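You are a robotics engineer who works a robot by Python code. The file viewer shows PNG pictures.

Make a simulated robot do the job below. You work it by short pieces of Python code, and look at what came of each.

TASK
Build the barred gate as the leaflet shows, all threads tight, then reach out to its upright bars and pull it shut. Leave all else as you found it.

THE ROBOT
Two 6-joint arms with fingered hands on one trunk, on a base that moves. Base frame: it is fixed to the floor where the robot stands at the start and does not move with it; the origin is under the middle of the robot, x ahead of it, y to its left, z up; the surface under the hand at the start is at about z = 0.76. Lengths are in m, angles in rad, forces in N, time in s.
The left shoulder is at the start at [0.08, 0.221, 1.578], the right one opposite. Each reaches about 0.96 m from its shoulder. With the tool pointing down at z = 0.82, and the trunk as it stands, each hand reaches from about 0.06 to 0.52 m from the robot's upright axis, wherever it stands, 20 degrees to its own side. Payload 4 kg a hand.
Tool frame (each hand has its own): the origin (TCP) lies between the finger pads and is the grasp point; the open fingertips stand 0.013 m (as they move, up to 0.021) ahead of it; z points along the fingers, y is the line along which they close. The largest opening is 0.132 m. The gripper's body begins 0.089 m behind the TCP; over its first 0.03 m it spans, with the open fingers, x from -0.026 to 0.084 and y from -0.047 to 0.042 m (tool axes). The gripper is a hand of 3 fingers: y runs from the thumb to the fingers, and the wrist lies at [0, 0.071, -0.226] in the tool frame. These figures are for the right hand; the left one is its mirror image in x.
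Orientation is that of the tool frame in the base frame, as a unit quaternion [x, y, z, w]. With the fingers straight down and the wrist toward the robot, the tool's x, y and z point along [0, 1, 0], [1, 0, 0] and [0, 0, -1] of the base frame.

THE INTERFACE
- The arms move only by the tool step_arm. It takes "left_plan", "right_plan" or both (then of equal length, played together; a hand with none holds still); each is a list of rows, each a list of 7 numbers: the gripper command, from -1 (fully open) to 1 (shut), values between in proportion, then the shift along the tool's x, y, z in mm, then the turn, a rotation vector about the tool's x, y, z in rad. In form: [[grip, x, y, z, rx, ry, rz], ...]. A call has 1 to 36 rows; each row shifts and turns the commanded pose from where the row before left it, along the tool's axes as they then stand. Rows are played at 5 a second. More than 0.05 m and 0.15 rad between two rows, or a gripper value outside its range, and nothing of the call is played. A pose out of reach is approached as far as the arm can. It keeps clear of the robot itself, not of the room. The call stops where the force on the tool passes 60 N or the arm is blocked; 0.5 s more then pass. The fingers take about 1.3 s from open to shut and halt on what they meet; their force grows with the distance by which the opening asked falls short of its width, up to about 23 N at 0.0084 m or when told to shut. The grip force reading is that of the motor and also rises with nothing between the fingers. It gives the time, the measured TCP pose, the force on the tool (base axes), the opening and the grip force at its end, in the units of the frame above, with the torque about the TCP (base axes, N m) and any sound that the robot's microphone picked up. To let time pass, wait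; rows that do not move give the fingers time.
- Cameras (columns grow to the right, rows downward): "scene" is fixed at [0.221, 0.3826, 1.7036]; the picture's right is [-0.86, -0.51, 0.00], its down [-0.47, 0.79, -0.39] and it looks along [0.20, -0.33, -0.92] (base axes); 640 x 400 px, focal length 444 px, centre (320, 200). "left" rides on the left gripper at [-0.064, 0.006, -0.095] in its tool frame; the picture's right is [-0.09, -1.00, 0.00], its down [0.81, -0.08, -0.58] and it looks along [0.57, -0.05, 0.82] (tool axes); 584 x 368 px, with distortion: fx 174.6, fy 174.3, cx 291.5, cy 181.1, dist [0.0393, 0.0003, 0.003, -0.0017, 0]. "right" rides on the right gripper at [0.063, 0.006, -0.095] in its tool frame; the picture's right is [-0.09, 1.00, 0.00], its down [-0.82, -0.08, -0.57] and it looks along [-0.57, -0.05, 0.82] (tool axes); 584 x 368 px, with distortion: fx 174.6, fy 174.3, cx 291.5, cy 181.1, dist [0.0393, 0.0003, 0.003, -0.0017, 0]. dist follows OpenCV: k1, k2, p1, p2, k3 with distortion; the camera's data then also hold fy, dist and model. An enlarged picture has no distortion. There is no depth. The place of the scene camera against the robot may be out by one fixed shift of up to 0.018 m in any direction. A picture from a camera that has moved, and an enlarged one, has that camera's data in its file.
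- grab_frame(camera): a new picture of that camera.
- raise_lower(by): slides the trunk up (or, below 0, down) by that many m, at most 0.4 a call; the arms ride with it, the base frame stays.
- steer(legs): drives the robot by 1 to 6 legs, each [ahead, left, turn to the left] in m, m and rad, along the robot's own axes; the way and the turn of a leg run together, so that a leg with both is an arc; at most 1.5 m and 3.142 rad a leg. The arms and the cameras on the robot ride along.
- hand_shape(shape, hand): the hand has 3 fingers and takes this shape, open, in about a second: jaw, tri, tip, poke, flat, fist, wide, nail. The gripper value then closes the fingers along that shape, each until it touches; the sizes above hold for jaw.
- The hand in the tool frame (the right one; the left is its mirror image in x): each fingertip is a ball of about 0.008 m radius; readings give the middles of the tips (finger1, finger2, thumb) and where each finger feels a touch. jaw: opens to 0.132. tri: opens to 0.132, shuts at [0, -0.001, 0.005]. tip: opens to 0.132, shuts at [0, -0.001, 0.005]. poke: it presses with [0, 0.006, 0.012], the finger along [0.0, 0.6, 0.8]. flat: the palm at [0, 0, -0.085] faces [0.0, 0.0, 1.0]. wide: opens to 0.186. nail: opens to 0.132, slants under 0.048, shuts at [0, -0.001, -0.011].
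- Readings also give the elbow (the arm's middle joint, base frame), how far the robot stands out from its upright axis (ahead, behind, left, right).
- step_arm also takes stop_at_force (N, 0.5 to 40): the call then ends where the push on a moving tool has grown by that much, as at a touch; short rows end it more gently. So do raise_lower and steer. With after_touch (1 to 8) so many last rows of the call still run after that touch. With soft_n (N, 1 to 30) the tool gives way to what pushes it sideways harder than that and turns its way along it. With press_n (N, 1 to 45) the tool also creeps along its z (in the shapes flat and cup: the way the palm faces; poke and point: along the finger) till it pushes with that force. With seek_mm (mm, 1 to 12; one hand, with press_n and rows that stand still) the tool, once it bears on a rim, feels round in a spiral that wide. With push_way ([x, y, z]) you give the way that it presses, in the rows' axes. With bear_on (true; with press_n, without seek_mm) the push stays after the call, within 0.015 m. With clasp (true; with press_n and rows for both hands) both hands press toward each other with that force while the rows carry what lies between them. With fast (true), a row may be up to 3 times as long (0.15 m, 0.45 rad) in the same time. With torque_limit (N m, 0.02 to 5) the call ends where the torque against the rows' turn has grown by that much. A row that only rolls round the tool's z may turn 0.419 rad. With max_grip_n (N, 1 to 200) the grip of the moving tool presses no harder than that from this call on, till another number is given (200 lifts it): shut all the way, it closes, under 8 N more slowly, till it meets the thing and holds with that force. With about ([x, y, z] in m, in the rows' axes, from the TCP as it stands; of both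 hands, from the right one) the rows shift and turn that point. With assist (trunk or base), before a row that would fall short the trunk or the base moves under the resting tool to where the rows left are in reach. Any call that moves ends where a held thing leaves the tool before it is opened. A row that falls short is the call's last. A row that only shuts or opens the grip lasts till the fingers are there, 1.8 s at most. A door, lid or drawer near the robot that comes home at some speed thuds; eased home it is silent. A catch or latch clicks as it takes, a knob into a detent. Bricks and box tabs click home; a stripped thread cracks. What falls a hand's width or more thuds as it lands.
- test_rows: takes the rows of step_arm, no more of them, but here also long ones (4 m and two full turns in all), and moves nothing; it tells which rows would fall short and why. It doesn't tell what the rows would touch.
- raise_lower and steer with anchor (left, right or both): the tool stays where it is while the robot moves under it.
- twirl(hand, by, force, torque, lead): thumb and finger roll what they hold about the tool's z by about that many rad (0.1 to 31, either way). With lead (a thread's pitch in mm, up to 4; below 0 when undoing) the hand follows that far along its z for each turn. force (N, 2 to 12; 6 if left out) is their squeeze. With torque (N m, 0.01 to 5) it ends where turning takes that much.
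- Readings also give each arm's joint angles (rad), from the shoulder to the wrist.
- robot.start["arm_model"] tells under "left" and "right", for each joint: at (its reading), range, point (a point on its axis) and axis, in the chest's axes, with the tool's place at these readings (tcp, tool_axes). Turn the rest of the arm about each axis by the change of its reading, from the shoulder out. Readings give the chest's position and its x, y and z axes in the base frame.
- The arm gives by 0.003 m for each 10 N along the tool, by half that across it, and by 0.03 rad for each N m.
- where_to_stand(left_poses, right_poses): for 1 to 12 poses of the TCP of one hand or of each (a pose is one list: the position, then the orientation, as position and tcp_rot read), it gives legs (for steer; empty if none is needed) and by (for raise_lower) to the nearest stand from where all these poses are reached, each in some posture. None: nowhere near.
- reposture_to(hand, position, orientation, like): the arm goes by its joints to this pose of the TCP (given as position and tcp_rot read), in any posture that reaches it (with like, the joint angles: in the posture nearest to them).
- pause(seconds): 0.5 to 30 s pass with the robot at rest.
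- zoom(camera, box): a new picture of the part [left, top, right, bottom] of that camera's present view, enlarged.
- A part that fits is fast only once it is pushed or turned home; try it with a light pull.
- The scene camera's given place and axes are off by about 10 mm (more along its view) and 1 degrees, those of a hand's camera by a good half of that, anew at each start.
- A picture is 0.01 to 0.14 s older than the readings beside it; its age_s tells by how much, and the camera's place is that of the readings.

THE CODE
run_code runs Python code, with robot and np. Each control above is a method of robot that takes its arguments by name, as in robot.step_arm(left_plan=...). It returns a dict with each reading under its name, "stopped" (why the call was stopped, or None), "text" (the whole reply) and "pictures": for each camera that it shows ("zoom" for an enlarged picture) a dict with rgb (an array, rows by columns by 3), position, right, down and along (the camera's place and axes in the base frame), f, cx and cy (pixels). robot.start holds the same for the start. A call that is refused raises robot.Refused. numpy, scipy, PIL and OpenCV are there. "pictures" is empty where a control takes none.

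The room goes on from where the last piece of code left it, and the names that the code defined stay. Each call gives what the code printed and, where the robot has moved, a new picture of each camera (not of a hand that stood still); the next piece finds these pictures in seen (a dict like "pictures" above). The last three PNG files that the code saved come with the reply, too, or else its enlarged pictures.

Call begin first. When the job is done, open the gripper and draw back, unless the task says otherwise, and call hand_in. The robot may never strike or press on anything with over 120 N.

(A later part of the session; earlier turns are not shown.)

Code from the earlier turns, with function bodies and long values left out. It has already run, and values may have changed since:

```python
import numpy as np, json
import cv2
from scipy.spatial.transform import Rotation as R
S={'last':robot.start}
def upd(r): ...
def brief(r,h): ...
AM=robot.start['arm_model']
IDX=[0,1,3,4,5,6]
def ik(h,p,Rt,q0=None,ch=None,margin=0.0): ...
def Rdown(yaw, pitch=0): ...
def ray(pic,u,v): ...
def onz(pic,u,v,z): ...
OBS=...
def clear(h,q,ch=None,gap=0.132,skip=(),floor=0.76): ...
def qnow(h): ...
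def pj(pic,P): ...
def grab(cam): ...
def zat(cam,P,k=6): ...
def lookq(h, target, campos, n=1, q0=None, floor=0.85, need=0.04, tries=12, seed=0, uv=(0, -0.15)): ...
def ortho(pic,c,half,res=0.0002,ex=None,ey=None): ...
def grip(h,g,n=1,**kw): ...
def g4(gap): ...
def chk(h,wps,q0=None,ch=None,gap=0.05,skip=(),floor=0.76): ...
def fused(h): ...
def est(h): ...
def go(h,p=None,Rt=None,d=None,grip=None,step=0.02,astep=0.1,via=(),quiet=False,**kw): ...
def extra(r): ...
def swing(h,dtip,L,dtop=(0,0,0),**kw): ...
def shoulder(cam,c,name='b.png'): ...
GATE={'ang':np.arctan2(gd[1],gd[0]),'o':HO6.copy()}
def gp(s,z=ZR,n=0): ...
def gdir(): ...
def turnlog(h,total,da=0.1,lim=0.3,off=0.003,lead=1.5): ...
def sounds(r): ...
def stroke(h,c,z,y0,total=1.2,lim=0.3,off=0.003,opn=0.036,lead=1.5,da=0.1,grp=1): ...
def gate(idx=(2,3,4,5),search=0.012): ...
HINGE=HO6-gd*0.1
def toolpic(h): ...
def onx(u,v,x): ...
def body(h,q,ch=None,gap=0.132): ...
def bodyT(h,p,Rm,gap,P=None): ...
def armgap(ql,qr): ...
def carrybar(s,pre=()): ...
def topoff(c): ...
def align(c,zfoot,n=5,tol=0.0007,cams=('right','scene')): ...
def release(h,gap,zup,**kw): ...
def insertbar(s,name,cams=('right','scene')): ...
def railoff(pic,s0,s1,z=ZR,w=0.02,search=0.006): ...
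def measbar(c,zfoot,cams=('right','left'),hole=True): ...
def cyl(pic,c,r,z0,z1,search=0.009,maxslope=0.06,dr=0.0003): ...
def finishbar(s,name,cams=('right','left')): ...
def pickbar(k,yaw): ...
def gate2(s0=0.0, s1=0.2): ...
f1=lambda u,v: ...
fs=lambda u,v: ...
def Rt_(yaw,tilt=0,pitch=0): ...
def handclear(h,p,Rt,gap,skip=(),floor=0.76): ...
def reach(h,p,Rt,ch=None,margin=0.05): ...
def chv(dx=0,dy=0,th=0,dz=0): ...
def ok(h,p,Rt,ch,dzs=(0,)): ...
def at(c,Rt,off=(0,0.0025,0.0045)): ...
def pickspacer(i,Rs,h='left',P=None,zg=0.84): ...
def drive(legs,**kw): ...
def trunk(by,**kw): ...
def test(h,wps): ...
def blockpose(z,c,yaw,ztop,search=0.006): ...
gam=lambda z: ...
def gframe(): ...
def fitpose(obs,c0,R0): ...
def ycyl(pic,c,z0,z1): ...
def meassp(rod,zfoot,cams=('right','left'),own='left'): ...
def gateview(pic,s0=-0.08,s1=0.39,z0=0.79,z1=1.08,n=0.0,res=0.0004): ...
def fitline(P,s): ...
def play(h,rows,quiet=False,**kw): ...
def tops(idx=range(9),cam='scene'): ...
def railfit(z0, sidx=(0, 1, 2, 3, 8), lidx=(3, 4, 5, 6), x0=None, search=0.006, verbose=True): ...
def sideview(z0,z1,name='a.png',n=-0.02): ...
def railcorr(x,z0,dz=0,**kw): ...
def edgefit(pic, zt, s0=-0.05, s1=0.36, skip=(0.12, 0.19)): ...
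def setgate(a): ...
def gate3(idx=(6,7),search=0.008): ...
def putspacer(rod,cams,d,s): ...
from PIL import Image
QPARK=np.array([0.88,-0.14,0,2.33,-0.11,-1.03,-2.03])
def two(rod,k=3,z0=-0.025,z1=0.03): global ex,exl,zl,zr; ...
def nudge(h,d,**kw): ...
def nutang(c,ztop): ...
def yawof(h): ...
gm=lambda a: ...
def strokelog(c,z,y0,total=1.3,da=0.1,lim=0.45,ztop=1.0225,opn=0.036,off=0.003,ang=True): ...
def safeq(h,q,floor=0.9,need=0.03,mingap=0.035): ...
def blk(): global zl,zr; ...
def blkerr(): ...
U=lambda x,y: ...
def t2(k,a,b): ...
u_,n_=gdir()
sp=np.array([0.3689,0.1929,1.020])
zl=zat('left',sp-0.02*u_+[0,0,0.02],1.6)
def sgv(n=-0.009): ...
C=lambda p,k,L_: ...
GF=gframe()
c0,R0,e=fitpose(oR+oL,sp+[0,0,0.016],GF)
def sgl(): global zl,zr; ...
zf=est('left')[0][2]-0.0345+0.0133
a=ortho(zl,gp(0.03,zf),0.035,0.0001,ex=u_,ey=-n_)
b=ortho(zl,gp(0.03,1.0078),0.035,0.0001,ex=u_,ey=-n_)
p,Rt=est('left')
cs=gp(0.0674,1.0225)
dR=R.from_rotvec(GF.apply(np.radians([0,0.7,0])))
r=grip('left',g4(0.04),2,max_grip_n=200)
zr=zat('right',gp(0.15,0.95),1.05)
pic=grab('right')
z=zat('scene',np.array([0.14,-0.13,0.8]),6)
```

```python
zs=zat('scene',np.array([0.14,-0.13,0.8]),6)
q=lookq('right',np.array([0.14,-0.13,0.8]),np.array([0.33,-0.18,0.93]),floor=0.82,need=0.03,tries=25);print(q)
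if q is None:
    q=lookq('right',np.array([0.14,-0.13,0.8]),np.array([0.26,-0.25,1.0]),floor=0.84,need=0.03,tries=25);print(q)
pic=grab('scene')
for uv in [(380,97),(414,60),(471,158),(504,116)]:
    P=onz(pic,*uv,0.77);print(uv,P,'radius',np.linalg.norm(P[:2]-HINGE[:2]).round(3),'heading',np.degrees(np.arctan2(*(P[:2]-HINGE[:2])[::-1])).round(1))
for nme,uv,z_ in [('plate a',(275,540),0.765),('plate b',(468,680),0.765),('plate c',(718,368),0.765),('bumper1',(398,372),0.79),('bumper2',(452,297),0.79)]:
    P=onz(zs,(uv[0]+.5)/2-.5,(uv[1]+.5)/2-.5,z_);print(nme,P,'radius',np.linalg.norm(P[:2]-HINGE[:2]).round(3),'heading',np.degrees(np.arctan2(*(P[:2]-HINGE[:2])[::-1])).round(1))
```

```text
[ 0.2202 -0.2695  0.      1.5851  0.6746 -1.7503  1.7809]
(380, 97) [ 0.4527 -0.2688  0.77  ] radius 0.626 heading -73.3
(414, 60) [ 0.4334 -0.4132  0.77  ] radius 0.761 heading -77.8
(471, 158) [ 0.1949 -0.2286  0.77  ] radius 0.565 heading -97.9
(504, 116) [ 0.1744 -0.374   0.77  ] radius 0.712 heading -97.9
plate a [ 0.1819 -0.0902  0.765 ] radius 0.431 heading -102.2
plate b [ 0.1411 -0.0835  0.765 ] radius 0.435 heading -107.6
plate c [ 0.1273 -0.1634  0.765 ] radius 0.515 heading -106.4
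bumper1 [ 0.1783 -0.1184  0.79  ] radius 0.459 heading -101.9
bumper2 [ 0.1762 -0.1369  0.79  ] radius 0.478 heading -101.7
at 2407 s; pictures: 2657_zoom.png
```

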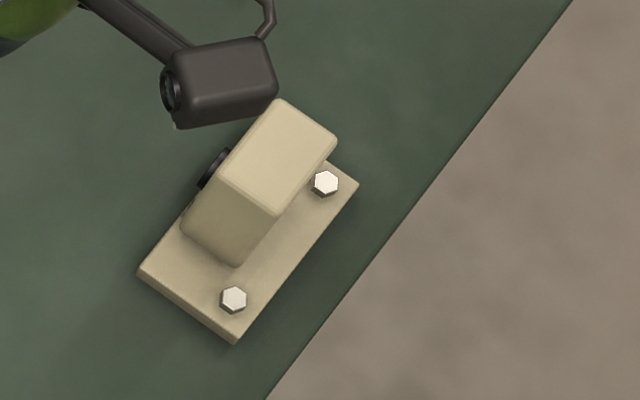

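```python
def barpose(ang,h,flip,tilt=72,dn=0.002,z=0.949,s=0.18):
    a=np.radians(ang);u=np.array([np.cos(a),np.sin(a),0]);n=np.array([-u[1],u[0],0])
    zt=np.sin(np.radians(tilt))*n-np.cos(np.radians(tilt))*np.array([0,0,1.]);y=u*flip
    Rt=R.from_matrix(np.c_[np.cross(y,zt),y,zt])
    c=np.array([*HINGE[:2],z])+(0.1+s)*u+dn*n
    return c-Rt.apply([0,0.003,0.0045]),Rt
res=[]
for h in('right','left'):
  for flip in(1,-1):
    for bx in(-0.15,-0.25,-0.32):
      for by_ in(-0.1,0.04,0.2):
        for dz in(0,-0.15):
            ch=chv(bx,by_,0,dz);q=None;ok=True;Q=[]
            for ang in np.linspace(-55,-100,6):
                p,Rt=barpose(ang,h,flip)
                q,e=(reach(h,p,Rt,ch) if q is None else ik(h,p,Rt,q,ch))
                if e>1e-3 or q[5]>-0.3:ok=False;break
                Q.append(q)
            if ok:
                Q=np.array(Q);m=AM[h];lo=np.array([m['range'][i][0] for i in IDX]);hi=np.array([m['range'][i][1] for i in IDX])
                mar=np.minimum(Q[:,IDX]-lo,hi-Q[:,IDX]).min();res.append((round(mar,2),h,flip,bx,by_,dz,Q[0][IDX].round(2),Q[-1][IDX].round(2)))
res.sort(key=lambda r:-r[0])
for r_ in res[:16]:print(r_)
```

```text
(np.float64(0.64), 'right', 1, -0.32, 0.04, -0.15, array([-0.19,  0.51,  0.88,  1.39, -1.12,  0.12]), array([-0.72, -0.17,  1.75, -0.56, -0.31,  2.36]))
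(np.float64(0.6), 'right', 1, -0.32, 0.2, -0.15, array([ 0.1 ,  0.48,  0.92,  1.35, -1.4 ,  0.08]), array([-0.2 , -0.36,  1.91,  0.98, -0.41,  0.75]))
(np.float64(0.54), 'right', 1, -0.25, 0.2, -0.15, array([ 0.12,  0.25,  1.27,  1.33, -1.45,  0.19]), array([-0.28, -0.54,  2.03,  1.02, -0.31,  0.71]))
(np.float64(0.5), 'right', -1, -0.32, 0.2, -0.15, array([-0.12,  0.23,  1.31, -0.84, -0.3 , -0.91]), array([-0.6 , -0.16,  1.75, -1.33, -1.51, -0.24]))
(np.float64(0.47), 'right', -1, -0.25, 0.2, 0, array([-0.14,  0.19,  0.87, -2.36, -0.35,  0.67]), array([-0.76, -0.17,  1.3 , -1.32, -1.54,  0.25]))
(np.float64(0.39), 'left', 1, -0.32, -0.1, -0.15, array([-0.35,  0.63,  0.67, -1.31, -1.62,  0.08]), array([-0.37, -0.33,  1.89, -1.28, -0.94, -0.38]))
(np.float64(0.36), 'right', -1, -0.25, 0.2, -0.15, array([-0.14,  0.03,  1.55, -0.78, -0.35, -0.97]), array([-0.75, -0.31,  1.87, -1.33, -1.65, -0.19]))
(np.float64(0.35), 'left', 1, -0.15, -0.1, 0, array([-0.5 ,  0.29,  0.74, -1.23, -1.66,  0.38]), array([-0.93, -0.52,  1.53, -1.41, -1.37,  0.33]))
(np.float64(0.3), 'left', 1, -0.25, -0.1, -0.15, array([-0.4 ,  0.37,  1.1 , -1.31, -1.71, -0.07]), array([-0.5 , -0.5 ,  2.  , -1.33, -1.05, -0.27]))
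(np.float64(0.23), 'right', -1, -0.25, 0.04, 0, array([-0.51,  0.43,  0.51, -2.03, -0.68,  0.52]), array([-1.06,  0.2 ,  0.87, -1.17, -1.78,  0.38]))
(np.float64(0.2), 'right', -1, -0.32, 0.04, -0.15, array([-0.44,  0.36,  1.11, -1.28, -0.56, -0.41]), array([-0.91,  0.14,  1.42, -1.32, -1.8 , -0.14]))
(np.float64(0.19), 'right', -1, -0.15, 0.2, 0, array([-0.19, -0.1 ,  1.23, -2.14, -0.35,  0.46]), array([-1.1 , -0.32,  1.42, -1.15, -1.82,  0.37]))
(np.float64(0.19), 'left', 1, -0.15, -0.1, -0.15, array([-0.5 ,  0.1 ,  1.47, -1.32, -1.82, -0.14]), array([-0.93, -0.7 ,  2.1 , -1.35, -1.44, -0.06]))
(np.float64(0.15), 'left', 1, -0.25, 0.04, -0.15, array([-0.63,  0.65,  0.63, -1.21, -1.86,  0.18]), array([-0.94, -0.24,  1.82, -1.33, -1.49, -0.23]))
(np.float64(0.11), 'right', -1, -0.32, -0.1, -0.15, array([-0.66,  0.68,  0.58, -1.55, -0.74, -0.  ]), array([-1.07,  0.52,  0.85, -1.24, -1.9 ,  0.09]))
(np.float64(0.06), 'right', -1, -0.25, 0.04, -0.15, array([-0.51,  0.17,  1.37, -1.2 , -0.65, -0.5 ]), array([-1.06,  0.03,  1.55, -1.32, -1.94, -0.12]))
at 2407 s; pictures: none, as the robot has not moved
```

```python
safeq('right',QPARK,floor=0.9)
go('left',[0.45,0.42,1.16],Rdown(-140),quiet=True)
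QL0=qnow('left')
best=None
for cp in [(0.2,0.5,1.25),(0.15,0.5,1.2),(0.25,0.5,1.2),(0.1,0.55,1.15)]:
    q=lookq('left',np.array([-0.6,0.1,0.0]),np.array(cp),floor=1.0,need=0.05,tries=25)
    print(cp,q)
    if q is not None and best is None:best=q
safeq('left',best,floor=1.0,need=0.04)
pic=grab('left')
im=cv2.resize(gm(pic['rgb']),None,fx=2,fy=2,interpolation=cv2.INTER_CUBIC)
P=np.array([[x,y,0] for x,y in [(-0.2,0.33),(-0.56,0.33),(-0.56,-0.42),(-0.2,-0.42)]]);P=np.concatenate([np.linspace(P[i],P[i+1],30) for i in range(3)])
for u,v in pj(pic,P):cv2.circle(im,(int(2*u),int(2*v)),2,(255,0,0),-1)
Image.fromarray(im).save('a.png')
```

```text
min arm gap 0.166
(0.2, 0.5, 1.25) [ 0.629  -0.3186  0.      2.4423 -0.4023 -1.9071  2.5341]
(0.15, 0.5, 1.2) [ 0.7315 -0.1892  0.      1.9416 -1.0759 -1.9071 -2.902 ]
(0.25, 0.5, 1.2) [ 0.5644 -0.2494  0.      2.276  -0.2883 -1.9071  2.526 ]
(0.1, 0.55, 1.15) None
min arm gap 0.224
at 2430 s; pictures: scene, right, left, a.png
```

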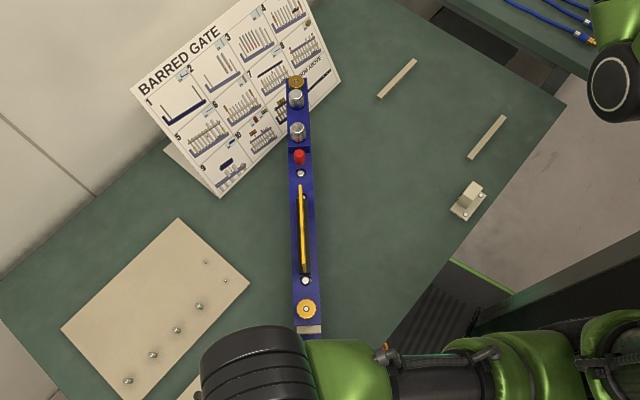

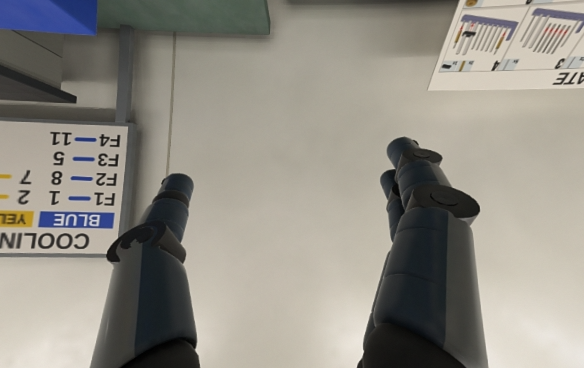

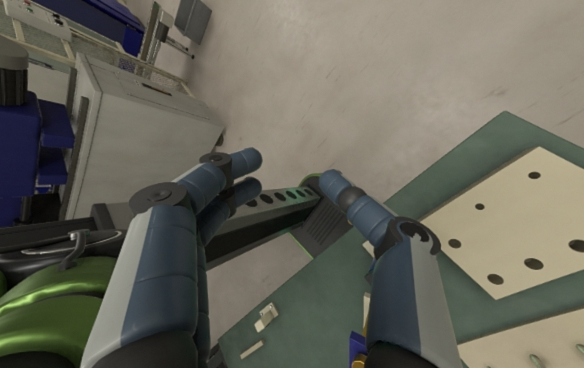

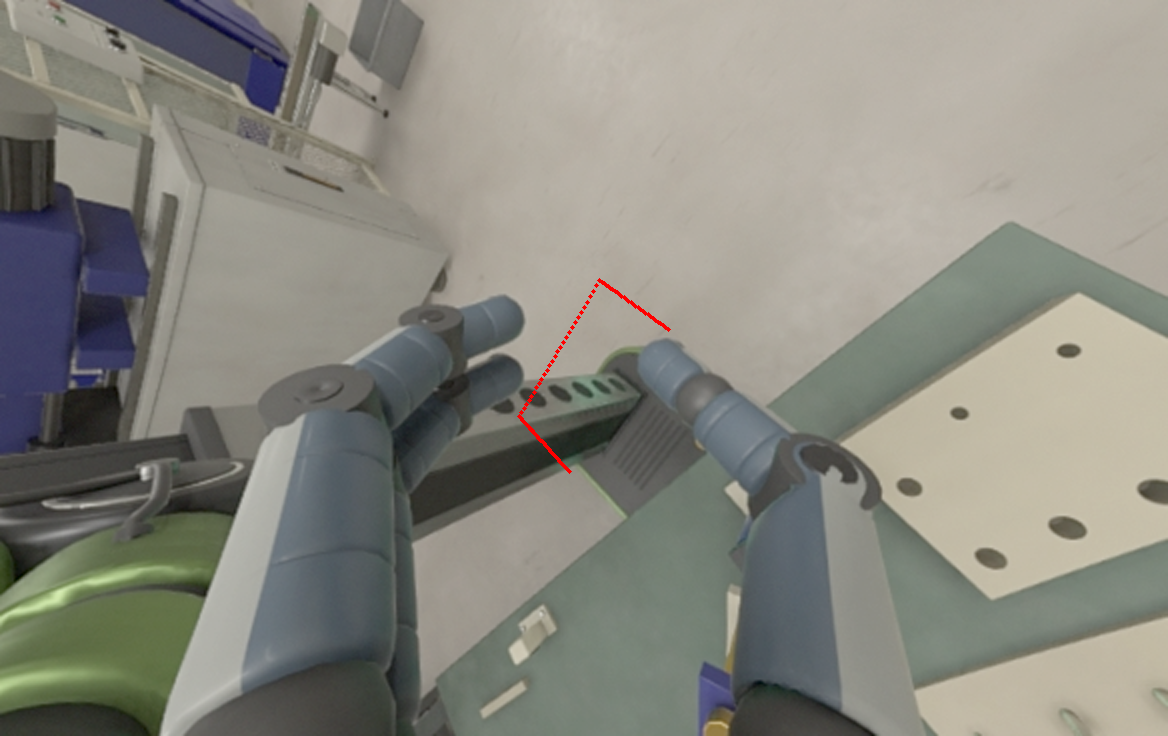

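```python
b=onz(pic,447/2,260/2,0.06);print('corner',b)
o,d=ray(pic,203/2,185/2);t=((b-o)[:2]@d[:2])/(d[:2]@d[:2]);top=o+t*d;print('top',top)
print('top edge',onz(pic,165/2,430/2,top[2]),'bottom edge',onz(pic,415/2,320/2,0.06))
print('blue thing',[onz(pic,145/2,280/2,z_).round(2) for z_ in(0.8,0.9,1.0)])
print(S['last']['stands out'],S['last']['robot x, y, heading'])
```

```text
corner [-1.3967 -0.0391  0.06  ]
top [-1.4038 -0.0171  0.9149]
top edge [-1.3497 -0.9874  0.9149] bottom edge [-1.4506 -0.452   0.06  ]
blue thing [array([-2.67, -1.06,  0.8 ]), array([-2.03, -0.71,  0.9 ]), array([-1.4 , -0.37,  1.  ])]
[0.457, 0.29, 0.481, 0.636] [-0.0096, 0.0375, 0.008]
at 2430 s; pictures: none, as the robot has not moved
```

```python
safeq('left',QL0,floor=1.0,need=0.04)
x,y,th=S['last']['robot x, y, heading']
drive([[-0.20-x,-0.10-y,0]])
trunk(-0.05)
gate3();A0=np.degrees(GATE['ang'])
wps=[barpose(A0,'left',1,dn=dn) for dn in(-0.09,-0.03,0.002)]
q=chk('left',wps,gap=0.026)
a0=GATE['ang']
for ang in np.linspace(A0,-99.5,5):
    setgate(np.radians(ang));q=chk('left',[barpose(ang,'left',1)],q0=q,gap=0.012,skip=['B2','B3','H1','cap','nearnut','farnut']+[k for k in OBS if k.startswith(('sign','blk'))])
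    print('   right arm gap',round(armgap(q,qnow('right')),3),clear('right',qnow('right')))
chk('left',[barpose(-99.5,'left',1,dn=dn) for dn in(-0.03,-0.06,-0.09)],q0=q,gap=0.026)
setgate(a0)
```

```text
min arm gap 0.224
base [-0.1956, -0.1013, 0.001]  []
trunk [-0.774, 0.066] [-0.1926, -0.1012, 1.5221]  []
gate -55.05 [ 0.03 -0.01]
[0.354 0.05  0.95 ] [-0.64  0.18  1.08 -1.2  -1.86  0.21] err 0.0 elbow [-0.03  0.06  1.16] (0.0661, 'top0')
[0.403 0.084 0.95 ] [-0.51  0.25  0.98 -1.25 -1.74  0.19] err 0.0 elbow [-0.    0.05  1.17] (0.0152, 'B2')
[0.429 0.102 0.95 ] [-0.45  0.31  0.9  -1.27 -1.68  0.2 ] err 0.0 elbow [0.02 0.05 1.18] (0.0014, 'B3')
[0.429 0.102 0.95 ] [-0.45  0.31  0.9  -1.27 -1.68  0.2 ] err 0.0 elbow [0.02 0.05 1.18] (0.0135, 'top0')
   right arm gap 0.232 (0.3055, 'table')
[0.383 0.076 0.95 ] [-0.53  0.08  1.21 -1.31 -1.59  0.09] err 0.0 elbow [-0.06  0.09  1.15] (0.0135, 'top0')
   right arm gap 0.223 (0.3055, 'table')
[0.331 0.06  0.95 ] [-0.6  -0.13  1.44 -1.34 -1.49  0.05] err 0.0 elbow [-0.13  0.12  1.15] (0.0135, 'top0')
   right arm gap 0.235 (0.3055, 'table')
[0.278 0.054 0.95 ] [-0.66 -0.33  1.61 -1.38 -1.35  0.05] err 0.0 elbow [-0.18  0.17  1.16] (0.0135, 'top0')
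   right arm gap 0.225 (0.3055, 'table')
[0.225 0.058 0.95 ] [-0.68 -0.52  1.72 -1.46 -1.17  0.1 ] err 0.0 elbow [-0.24  0.21  1.18] (0.0135, 'top0')
   right arm gap 0.236 (0.2973, 'top0')
[0.193 0.063 0.95 ] [-0.81 -0.58  1.75 -1.43 -1.29  0.15] err 0.0 elbow [-0.24  0.24  1.19] (0.0152, 'B2')
[0.164 0.068 0.95 ] [-0.98 -0.64  1.77 -1.37 -1.44  0.21] err 0.0 elbow [-0.22  0.28  1.2 ] (0.0418, 'top0')
[0.134 0.073 0.95 ] [-1.24 -0.68  1.79 -1.26 -1.66  0.3 ] err 0.0 elbow [-0.18  0.31  1.21] (0.0661, 'top0')
at 2450 s; pictures: scene, right, left, 2672_zoom.png, 2673_zoom.png
```

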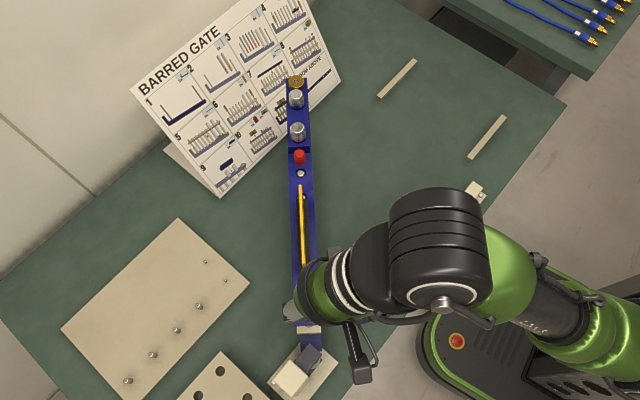

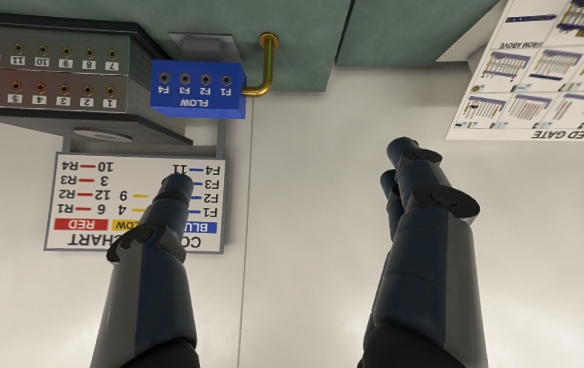

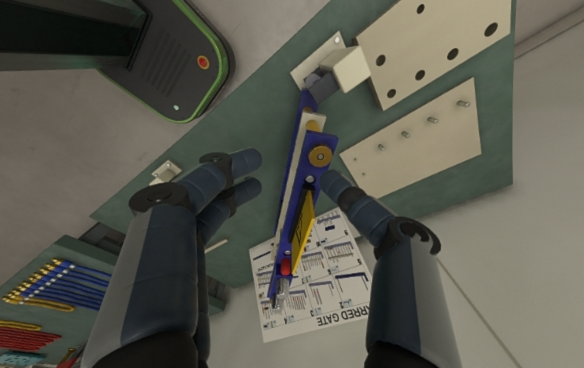

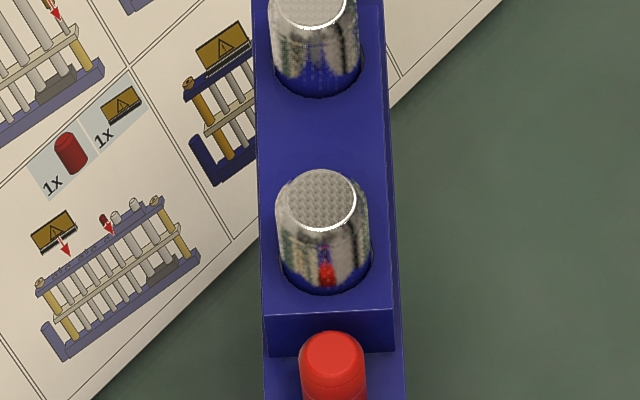

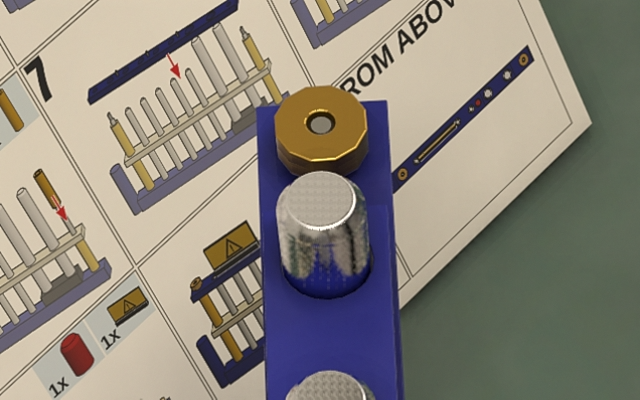

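```python
def barpose(ang,h='left',flip=1,tilt=72,dn=0.001,z=0.948,s=0.18):
    a=np.radians(ang);u=np.array([np.cos(a),np.sin(a),0]);n=np.array([-u[1],u[0],0])
    zt=np.sin(np.radians(tilt))*n-np.cos(np.radians(tilt))*np.array([0,0,1.]);y=u*flip
    Rt=R.from_matrix(np.c_[np.cross(y,zt),y,zt])
    c=np.array([*HINGE[:2],z])+(0.1+s)*u+dn*n
    return c-Rt.apply([0,0.0,0.0045]),Rt
OBS['stop']=((0.163,-0.125,0.76),(0.163,-0.125,0.825),0.025)
q=lookq('right',np.array([0.19,-0.125,0.79]),np.array([0.16,-0.42,0.95]),floor=0.83,need=0.04,tries=25);print(q)
mins=[]
for ang in np.linspace(A0,-101,8):
    setgate(np.radians(ang));ql,_=reach('left',*barpose(ang));mins.append((clear('right',q),round(armgap(ql,q),3)))
setgate(a0);print(mins)
assert min(m[0][0] for m in mins)>0.04 and min(m[1] for m in mins)>0.05
safeq('right',q,floor=0.83,need=0.04)
grip('left',g4(0.025))
p0,R0=barpose(A0,dn=-0.08);q1,e=reach('left',p0,R0);print(q1,e)
safeq('left',q1,floor=0.83,need=0.04)
go('left',*barpose(A0,dn=-0.03),step=0.01,stop_at_force=3)
zl=zat('left',gp(0.18,0.948),2.2)
im=gateview(zl,0.11,0.26,0.89,1.01,n=0,res=0.00015);im[::4,int(0.07/0.00015)]=(255,0,0);Image.fromarray(gm(im)).save('a.png')
p,Rt=est('left');print(gframe().inv().apply(p+Rt.apply(np.array(S['last']['left_fingertips']))-gp(0.18,0.948)))
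```

```text
[ 0.4742 -0.3353  0.      1.8515  0.7377 -1.1403  2.8563]
[((0.1273, 'table'), np.float64(0.202)), ((0.1273, 'table'), np.float64(0.198)), ((0.1273, 'table'), np.float64(0.188)), ((0.1273, 'table'), np.float64(0.184)), ((0.1273, 'table'), np.float64(0.194)), ((0.1273, 'table'), np.float64(0.215)), ((0.1273, 'table'), np.float64(0.231)), ((0.1273, 'table'), np.float64(0.243))]
min arm gap 0.274
[-0.6264  0.2053  0.      1.0448 -1.2088 -1.8454  0.2114] 1.5424393834192942e-11
min arm gap 0.147
left t 2477.7 p [0.4055 0.0824 0.9492] err mm [ 0.5  0.7 -0.1] rot mrad [-1. -1. -1.] F [-0.1, -0.6, 0.5] M [-0.02, -0.01, 0.02] gap 0.0234 gf 0.1 
[[ 0.0203 -0.032  -0.0127]
 [ 0.0198 -0.0244  0.011 ]
 [-0.0213 -0.0294 -0.0003]]
at 2478 s; pictures: scene, right, left, a.png
```

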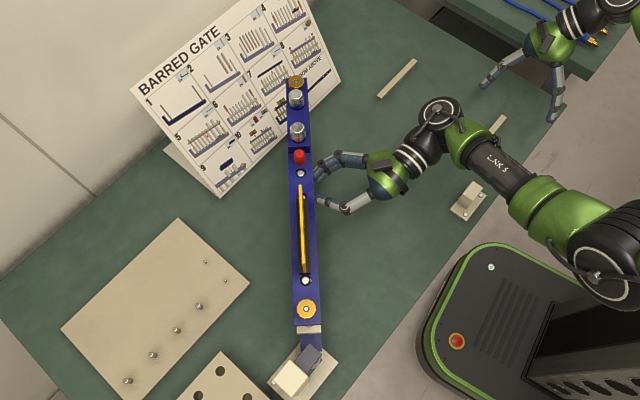

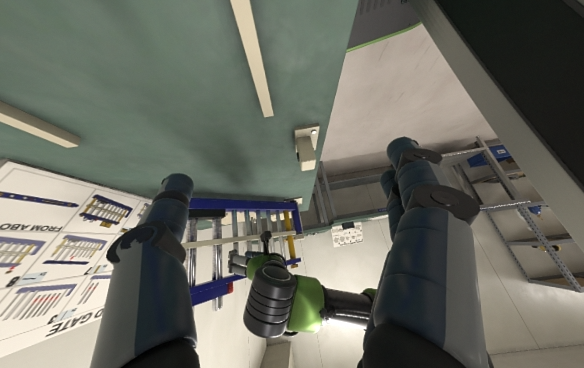

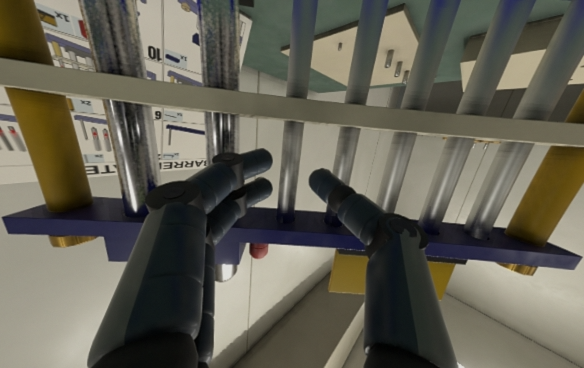

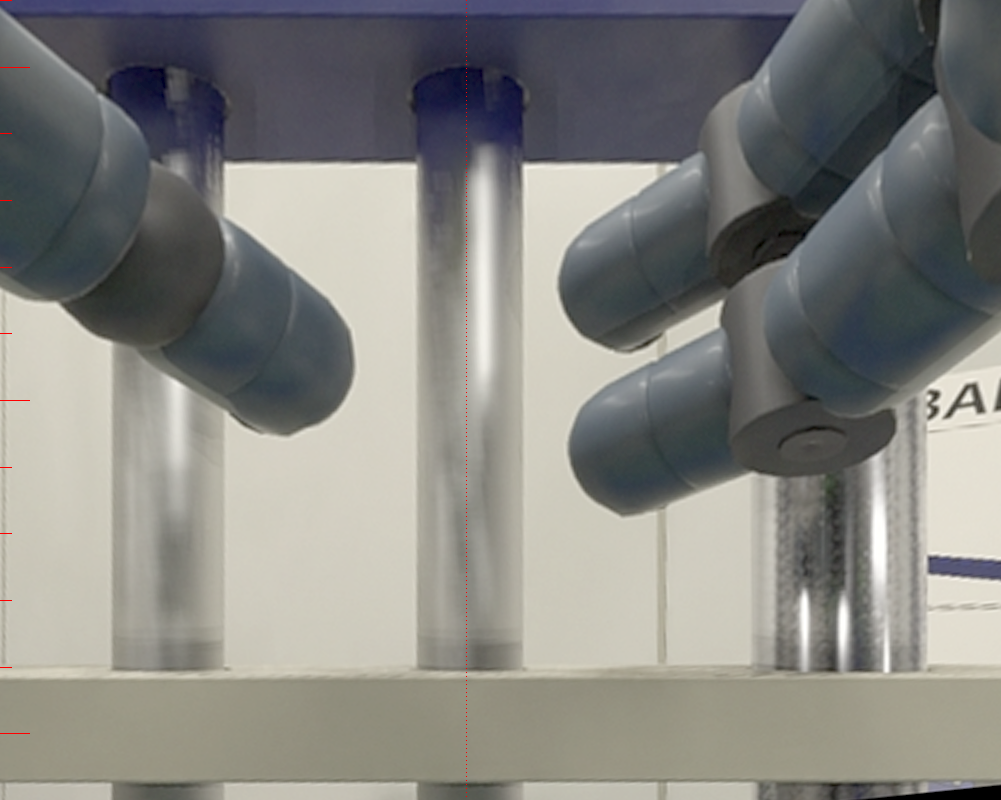

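```python
SB=0.181
r=go('left',*barpose(A0,dn=0.0,s=SB),step=0.004,stop_at_force=2.5)
assert not r['stopped']
r=grip('left',1,3,max_grip_n=9);brief(r,'left');print(r['left_fingertips'],r.get('left_touch'))
def arc(a1,a2,da=1.0,stop=7,**kw):
    A=np.linspace(a1,a2,int(np.ceil(abs(a2-a1)/da))+1)[1:]
    w=[barpose(a,dn=0.0,s=SB) for a in A]
    r=go('left',*w[-1],via=w[:-1],step=0.02,quiet=True,stop_at_force=stop,**kw)
    p,Rt=est('left');c=p+Rt.apply([0,0,0.0045])-HINGE;an=np.degrees(np.arctan2(c[1],c[0]))
    Fg=R.from_euler('z',-an,degrees=True).apply(r['left_force'])
    print('hand at',round(an,2),'radius',np.linalg.norm(c[:2]).round(4),'F(s,n,z)',Fg.round(1),'gap',r['left_finger_gap'],r.get('stopped') or '',sounds(r))
    return r,an
an=A0
for a2 in(-60,-67,-75):
    r,an_=arc(an,a2);an=a2
    if r['stopped']:break
```

```text
left t 2479.9 p [0.4298 0.0978 0.949 ] err mm [-0.3 -0.2 -0.4] rot mrad [-0.  1.  4.] F [-0.5, -0.2, -0.3] M [0.04, -0.01, -0.03] gap 0.0234 gf 0.0 
left t 2481.4 p [0.4301 0.0996 0.9484] q [ 0.771  0.246  0.559 -0.178] F [-0.4, 0.0, -0.6] M [-0.03, -0.02, 0.03] gap 0.0102 gf 8.9  
[[-0.0122, 0.0138, 0.0062], [0.0121, 0.0119, 0.0047], [0.0, -0.0149, 0.0037]] [[-0.0114, 0.007, 0.0054], [0.0111, 0.0062, 0.0034], [-0.0003, -0.0095, 0.0044]]
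hand at -59.95 radius 0.2805 F(s,n,z) [-1.3  2.   1.4] gap 0.0103  []
hand at -66.85 radius 0.2809 F(s,n,z) [-0.6  2.2 -0.4] gap 0.0103  []
hand at -75.12 radius 0.2808 F(s,n,z) [-0.9  1.6 -3.1] gap 0.0103  []
at 2487 s; pictures: scene, left
```

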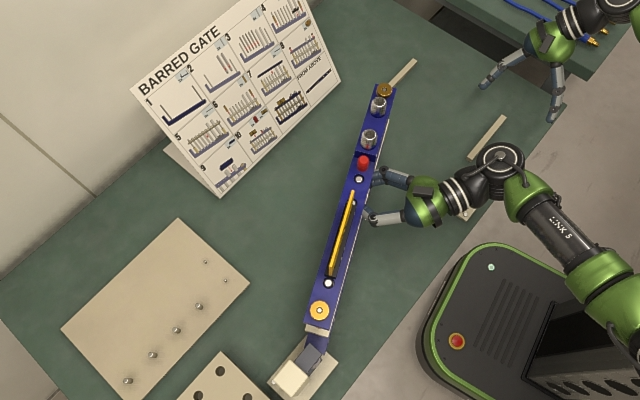

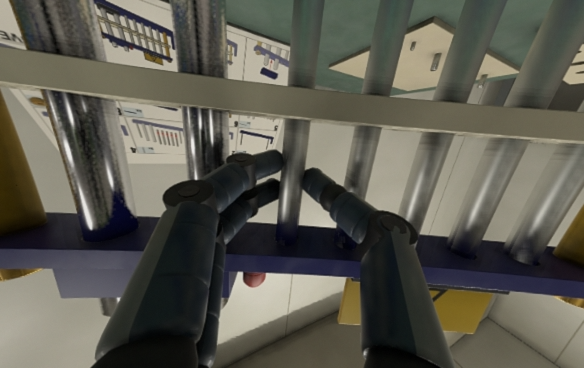

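```python
for a2 in(-83,-90,-96):
    r,an_=arc(an,a2);an=a2
    if r['stopped']:break
def bump(k=5):
    z=zat('right',np.array([0.185,-0.127,0.79]),k);Image.fromarray(gm(z['rgb'])[::-1,::-1]).resize((1168,744)).save('a.png');return z
bump()
```

```text
hand at -82.94 radius 0.2808 F(s,n,z) [-0.7  2.1 -0.9] gap 0.0103  []
hand at -90.08 radius 0.281 F(s,n,z) [-0.4  2.1 -0.5] gap 0.0103  []
hand at -95.99 radius 0.2809 F(s,n,z) [-1.6  1.9 -3.9] gap 0.0103  []
at 2493 s; pictures: scene, left, a.png
```

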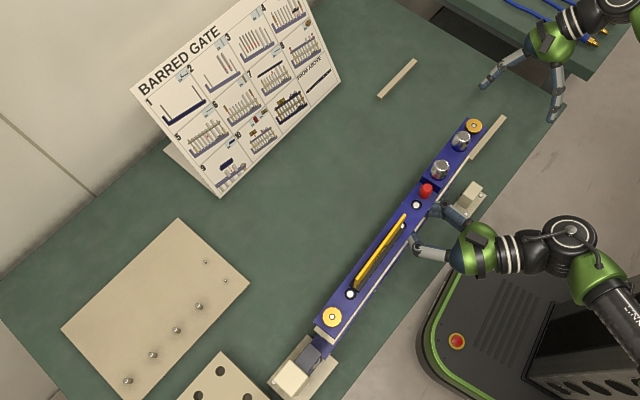

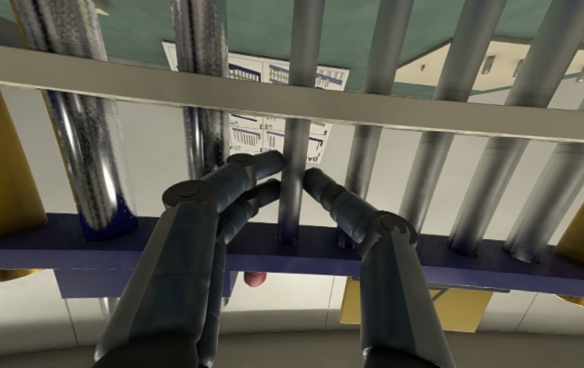

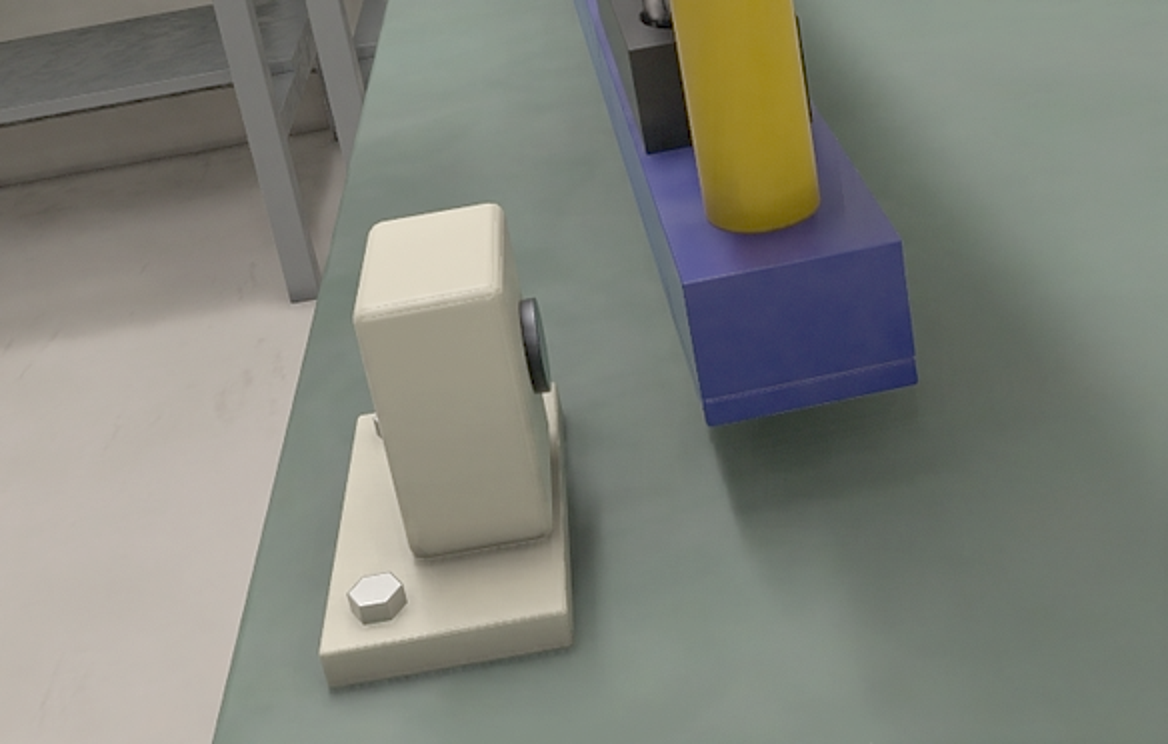

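```python
r,an_=arc(an,-98.3,da=0.3,stop=4);an=-98.3
if not r['stopped']:
    r,an_=arc(an,-100.8,da=0.1,stop=3.5)
bump(6);print(upd(robot.pause(seconds=1))['left_mean force'])
```

```text
hand at -98.27 radius 0.281 F(s,n,z) [-2.5  1.7  1.2] gap 0.0098  []
hand at -99.11 radius 0.2817 F(s,n,z) [-1.3  1.2  0.1] gap 0.0099 stopped in row 13 (left hand): the force on the tool changed by as much as was asked; the commanded pose now lies on the row's line, as far along as the tool got ['heard: click']
[1.8, 1.46, -0.26]
at 2499 s; pictures: scene, left, a.png
```

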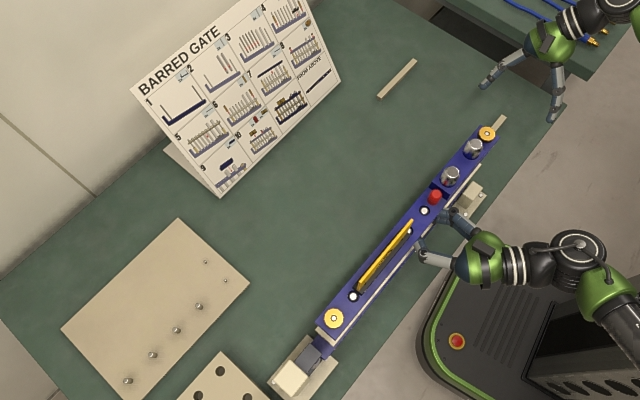

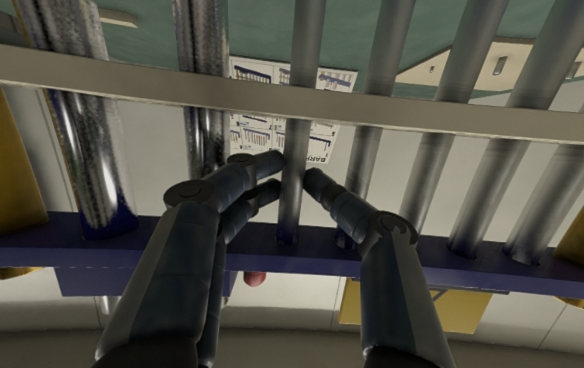

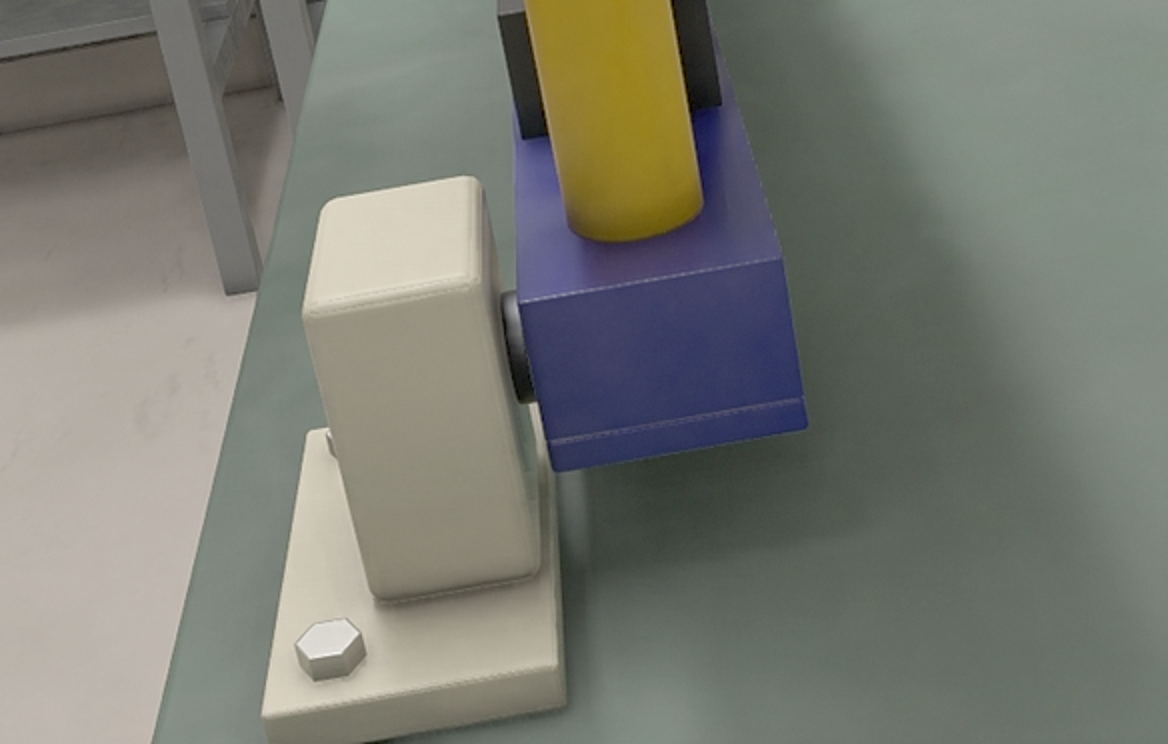

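```python
setgate(np.radians(-99.15));u_,n_=gdir()
r=nudge('left',-0.003*n_,mm=0.3,stop_at_force=3)
r=grip('left',g4(0.025),2,max_grip_n=200);print(r['left_force'],r['left_finger_gap'],sounds(r))
r=nudge('left',-0.03*n_,mm=2,stop_at_force=3)
r=nudge('left',-0.045*n_,mm=5,stop_at_force=4)
bump(6);gate3()
```

```text
p [0.2238 0.0533 0.9492] F [1.3, 1.6, 0.0] M [-0.01, 0.03, 0.01] gap 0.0099 stopped in row 8 (left hand): the force on the tool changed by as much as was asked; the commanded pose now lies on the row's line, as far along as the tool got []
[0.4, 1.0, -0.5] 0.024 []
p [0.1943 0.0581 0.9499] F [-0.4, 0.3, 0.3] M [0.01, -0.01, 0.02] gap 0.0239  []
p [0.1495 0.0655 0.9497] F [-0.2, 0.2, -0.2] M [-0.04, 0.0, -0.01] gap 0.0239  []
gate -99.08 [0.09 0.06]
at 2509 s; pictures: scene, left, a.png
```

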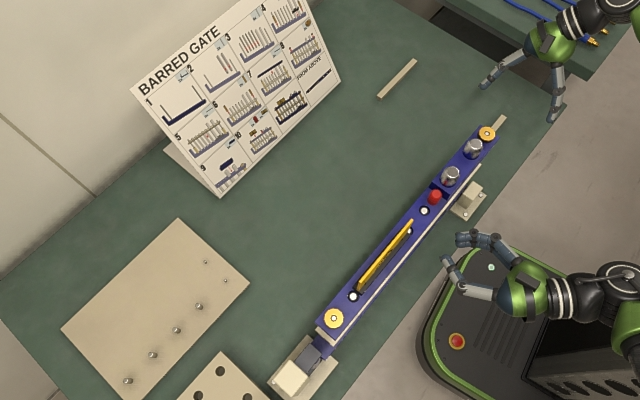

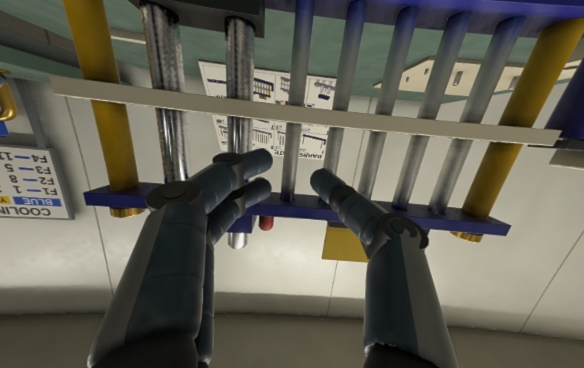

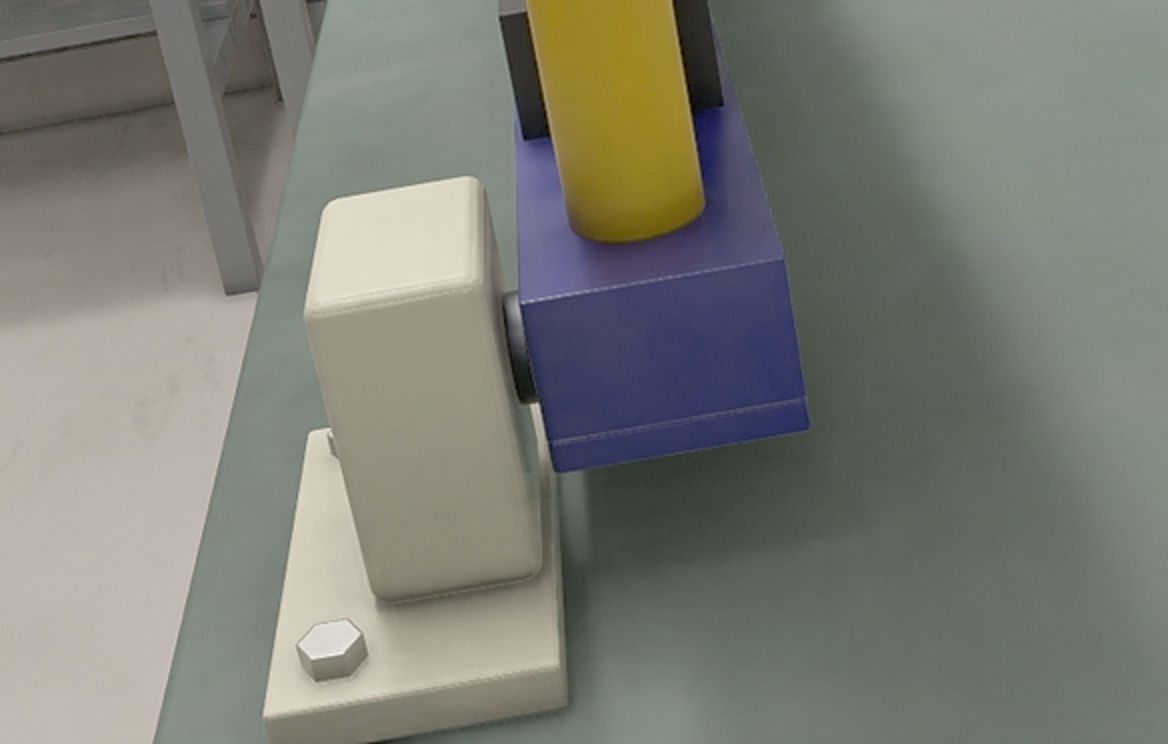

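```python
drive([[-0.15,0,0]])
grip('left',-1,2)
r=upd(robot.pause(seconds=3));print(sounds(r),r['left_position'],r['right_position'],r['left_finger_gap'],r['right_finger_gap'])
gate3()
pl=grab('left')
Image.fromarray(gm(gateview(pl,-0.14,0.42,0.75,1.09,n=0,res=0.00045))).save('a.png')
ps=grab('scene');Image.fromarray(ps['rgb']).resize((1280,800)).save('b.png')
Image.fromarray(robot.start['pictures']['scene']['rgb']).resize((1280,800)).save('c.png')
```

```text
base [-0.3438, -0.1003, -0.003]  []
[] [0.0009, 0.0654, 0.95] [0.0242, -0.313, 0.9069] 0.1317 0.1313
gate -99.09 [ 0.02 -0.04]
at 2516 s; pictures: scene, right, left, a.png, b.png, c.png
```

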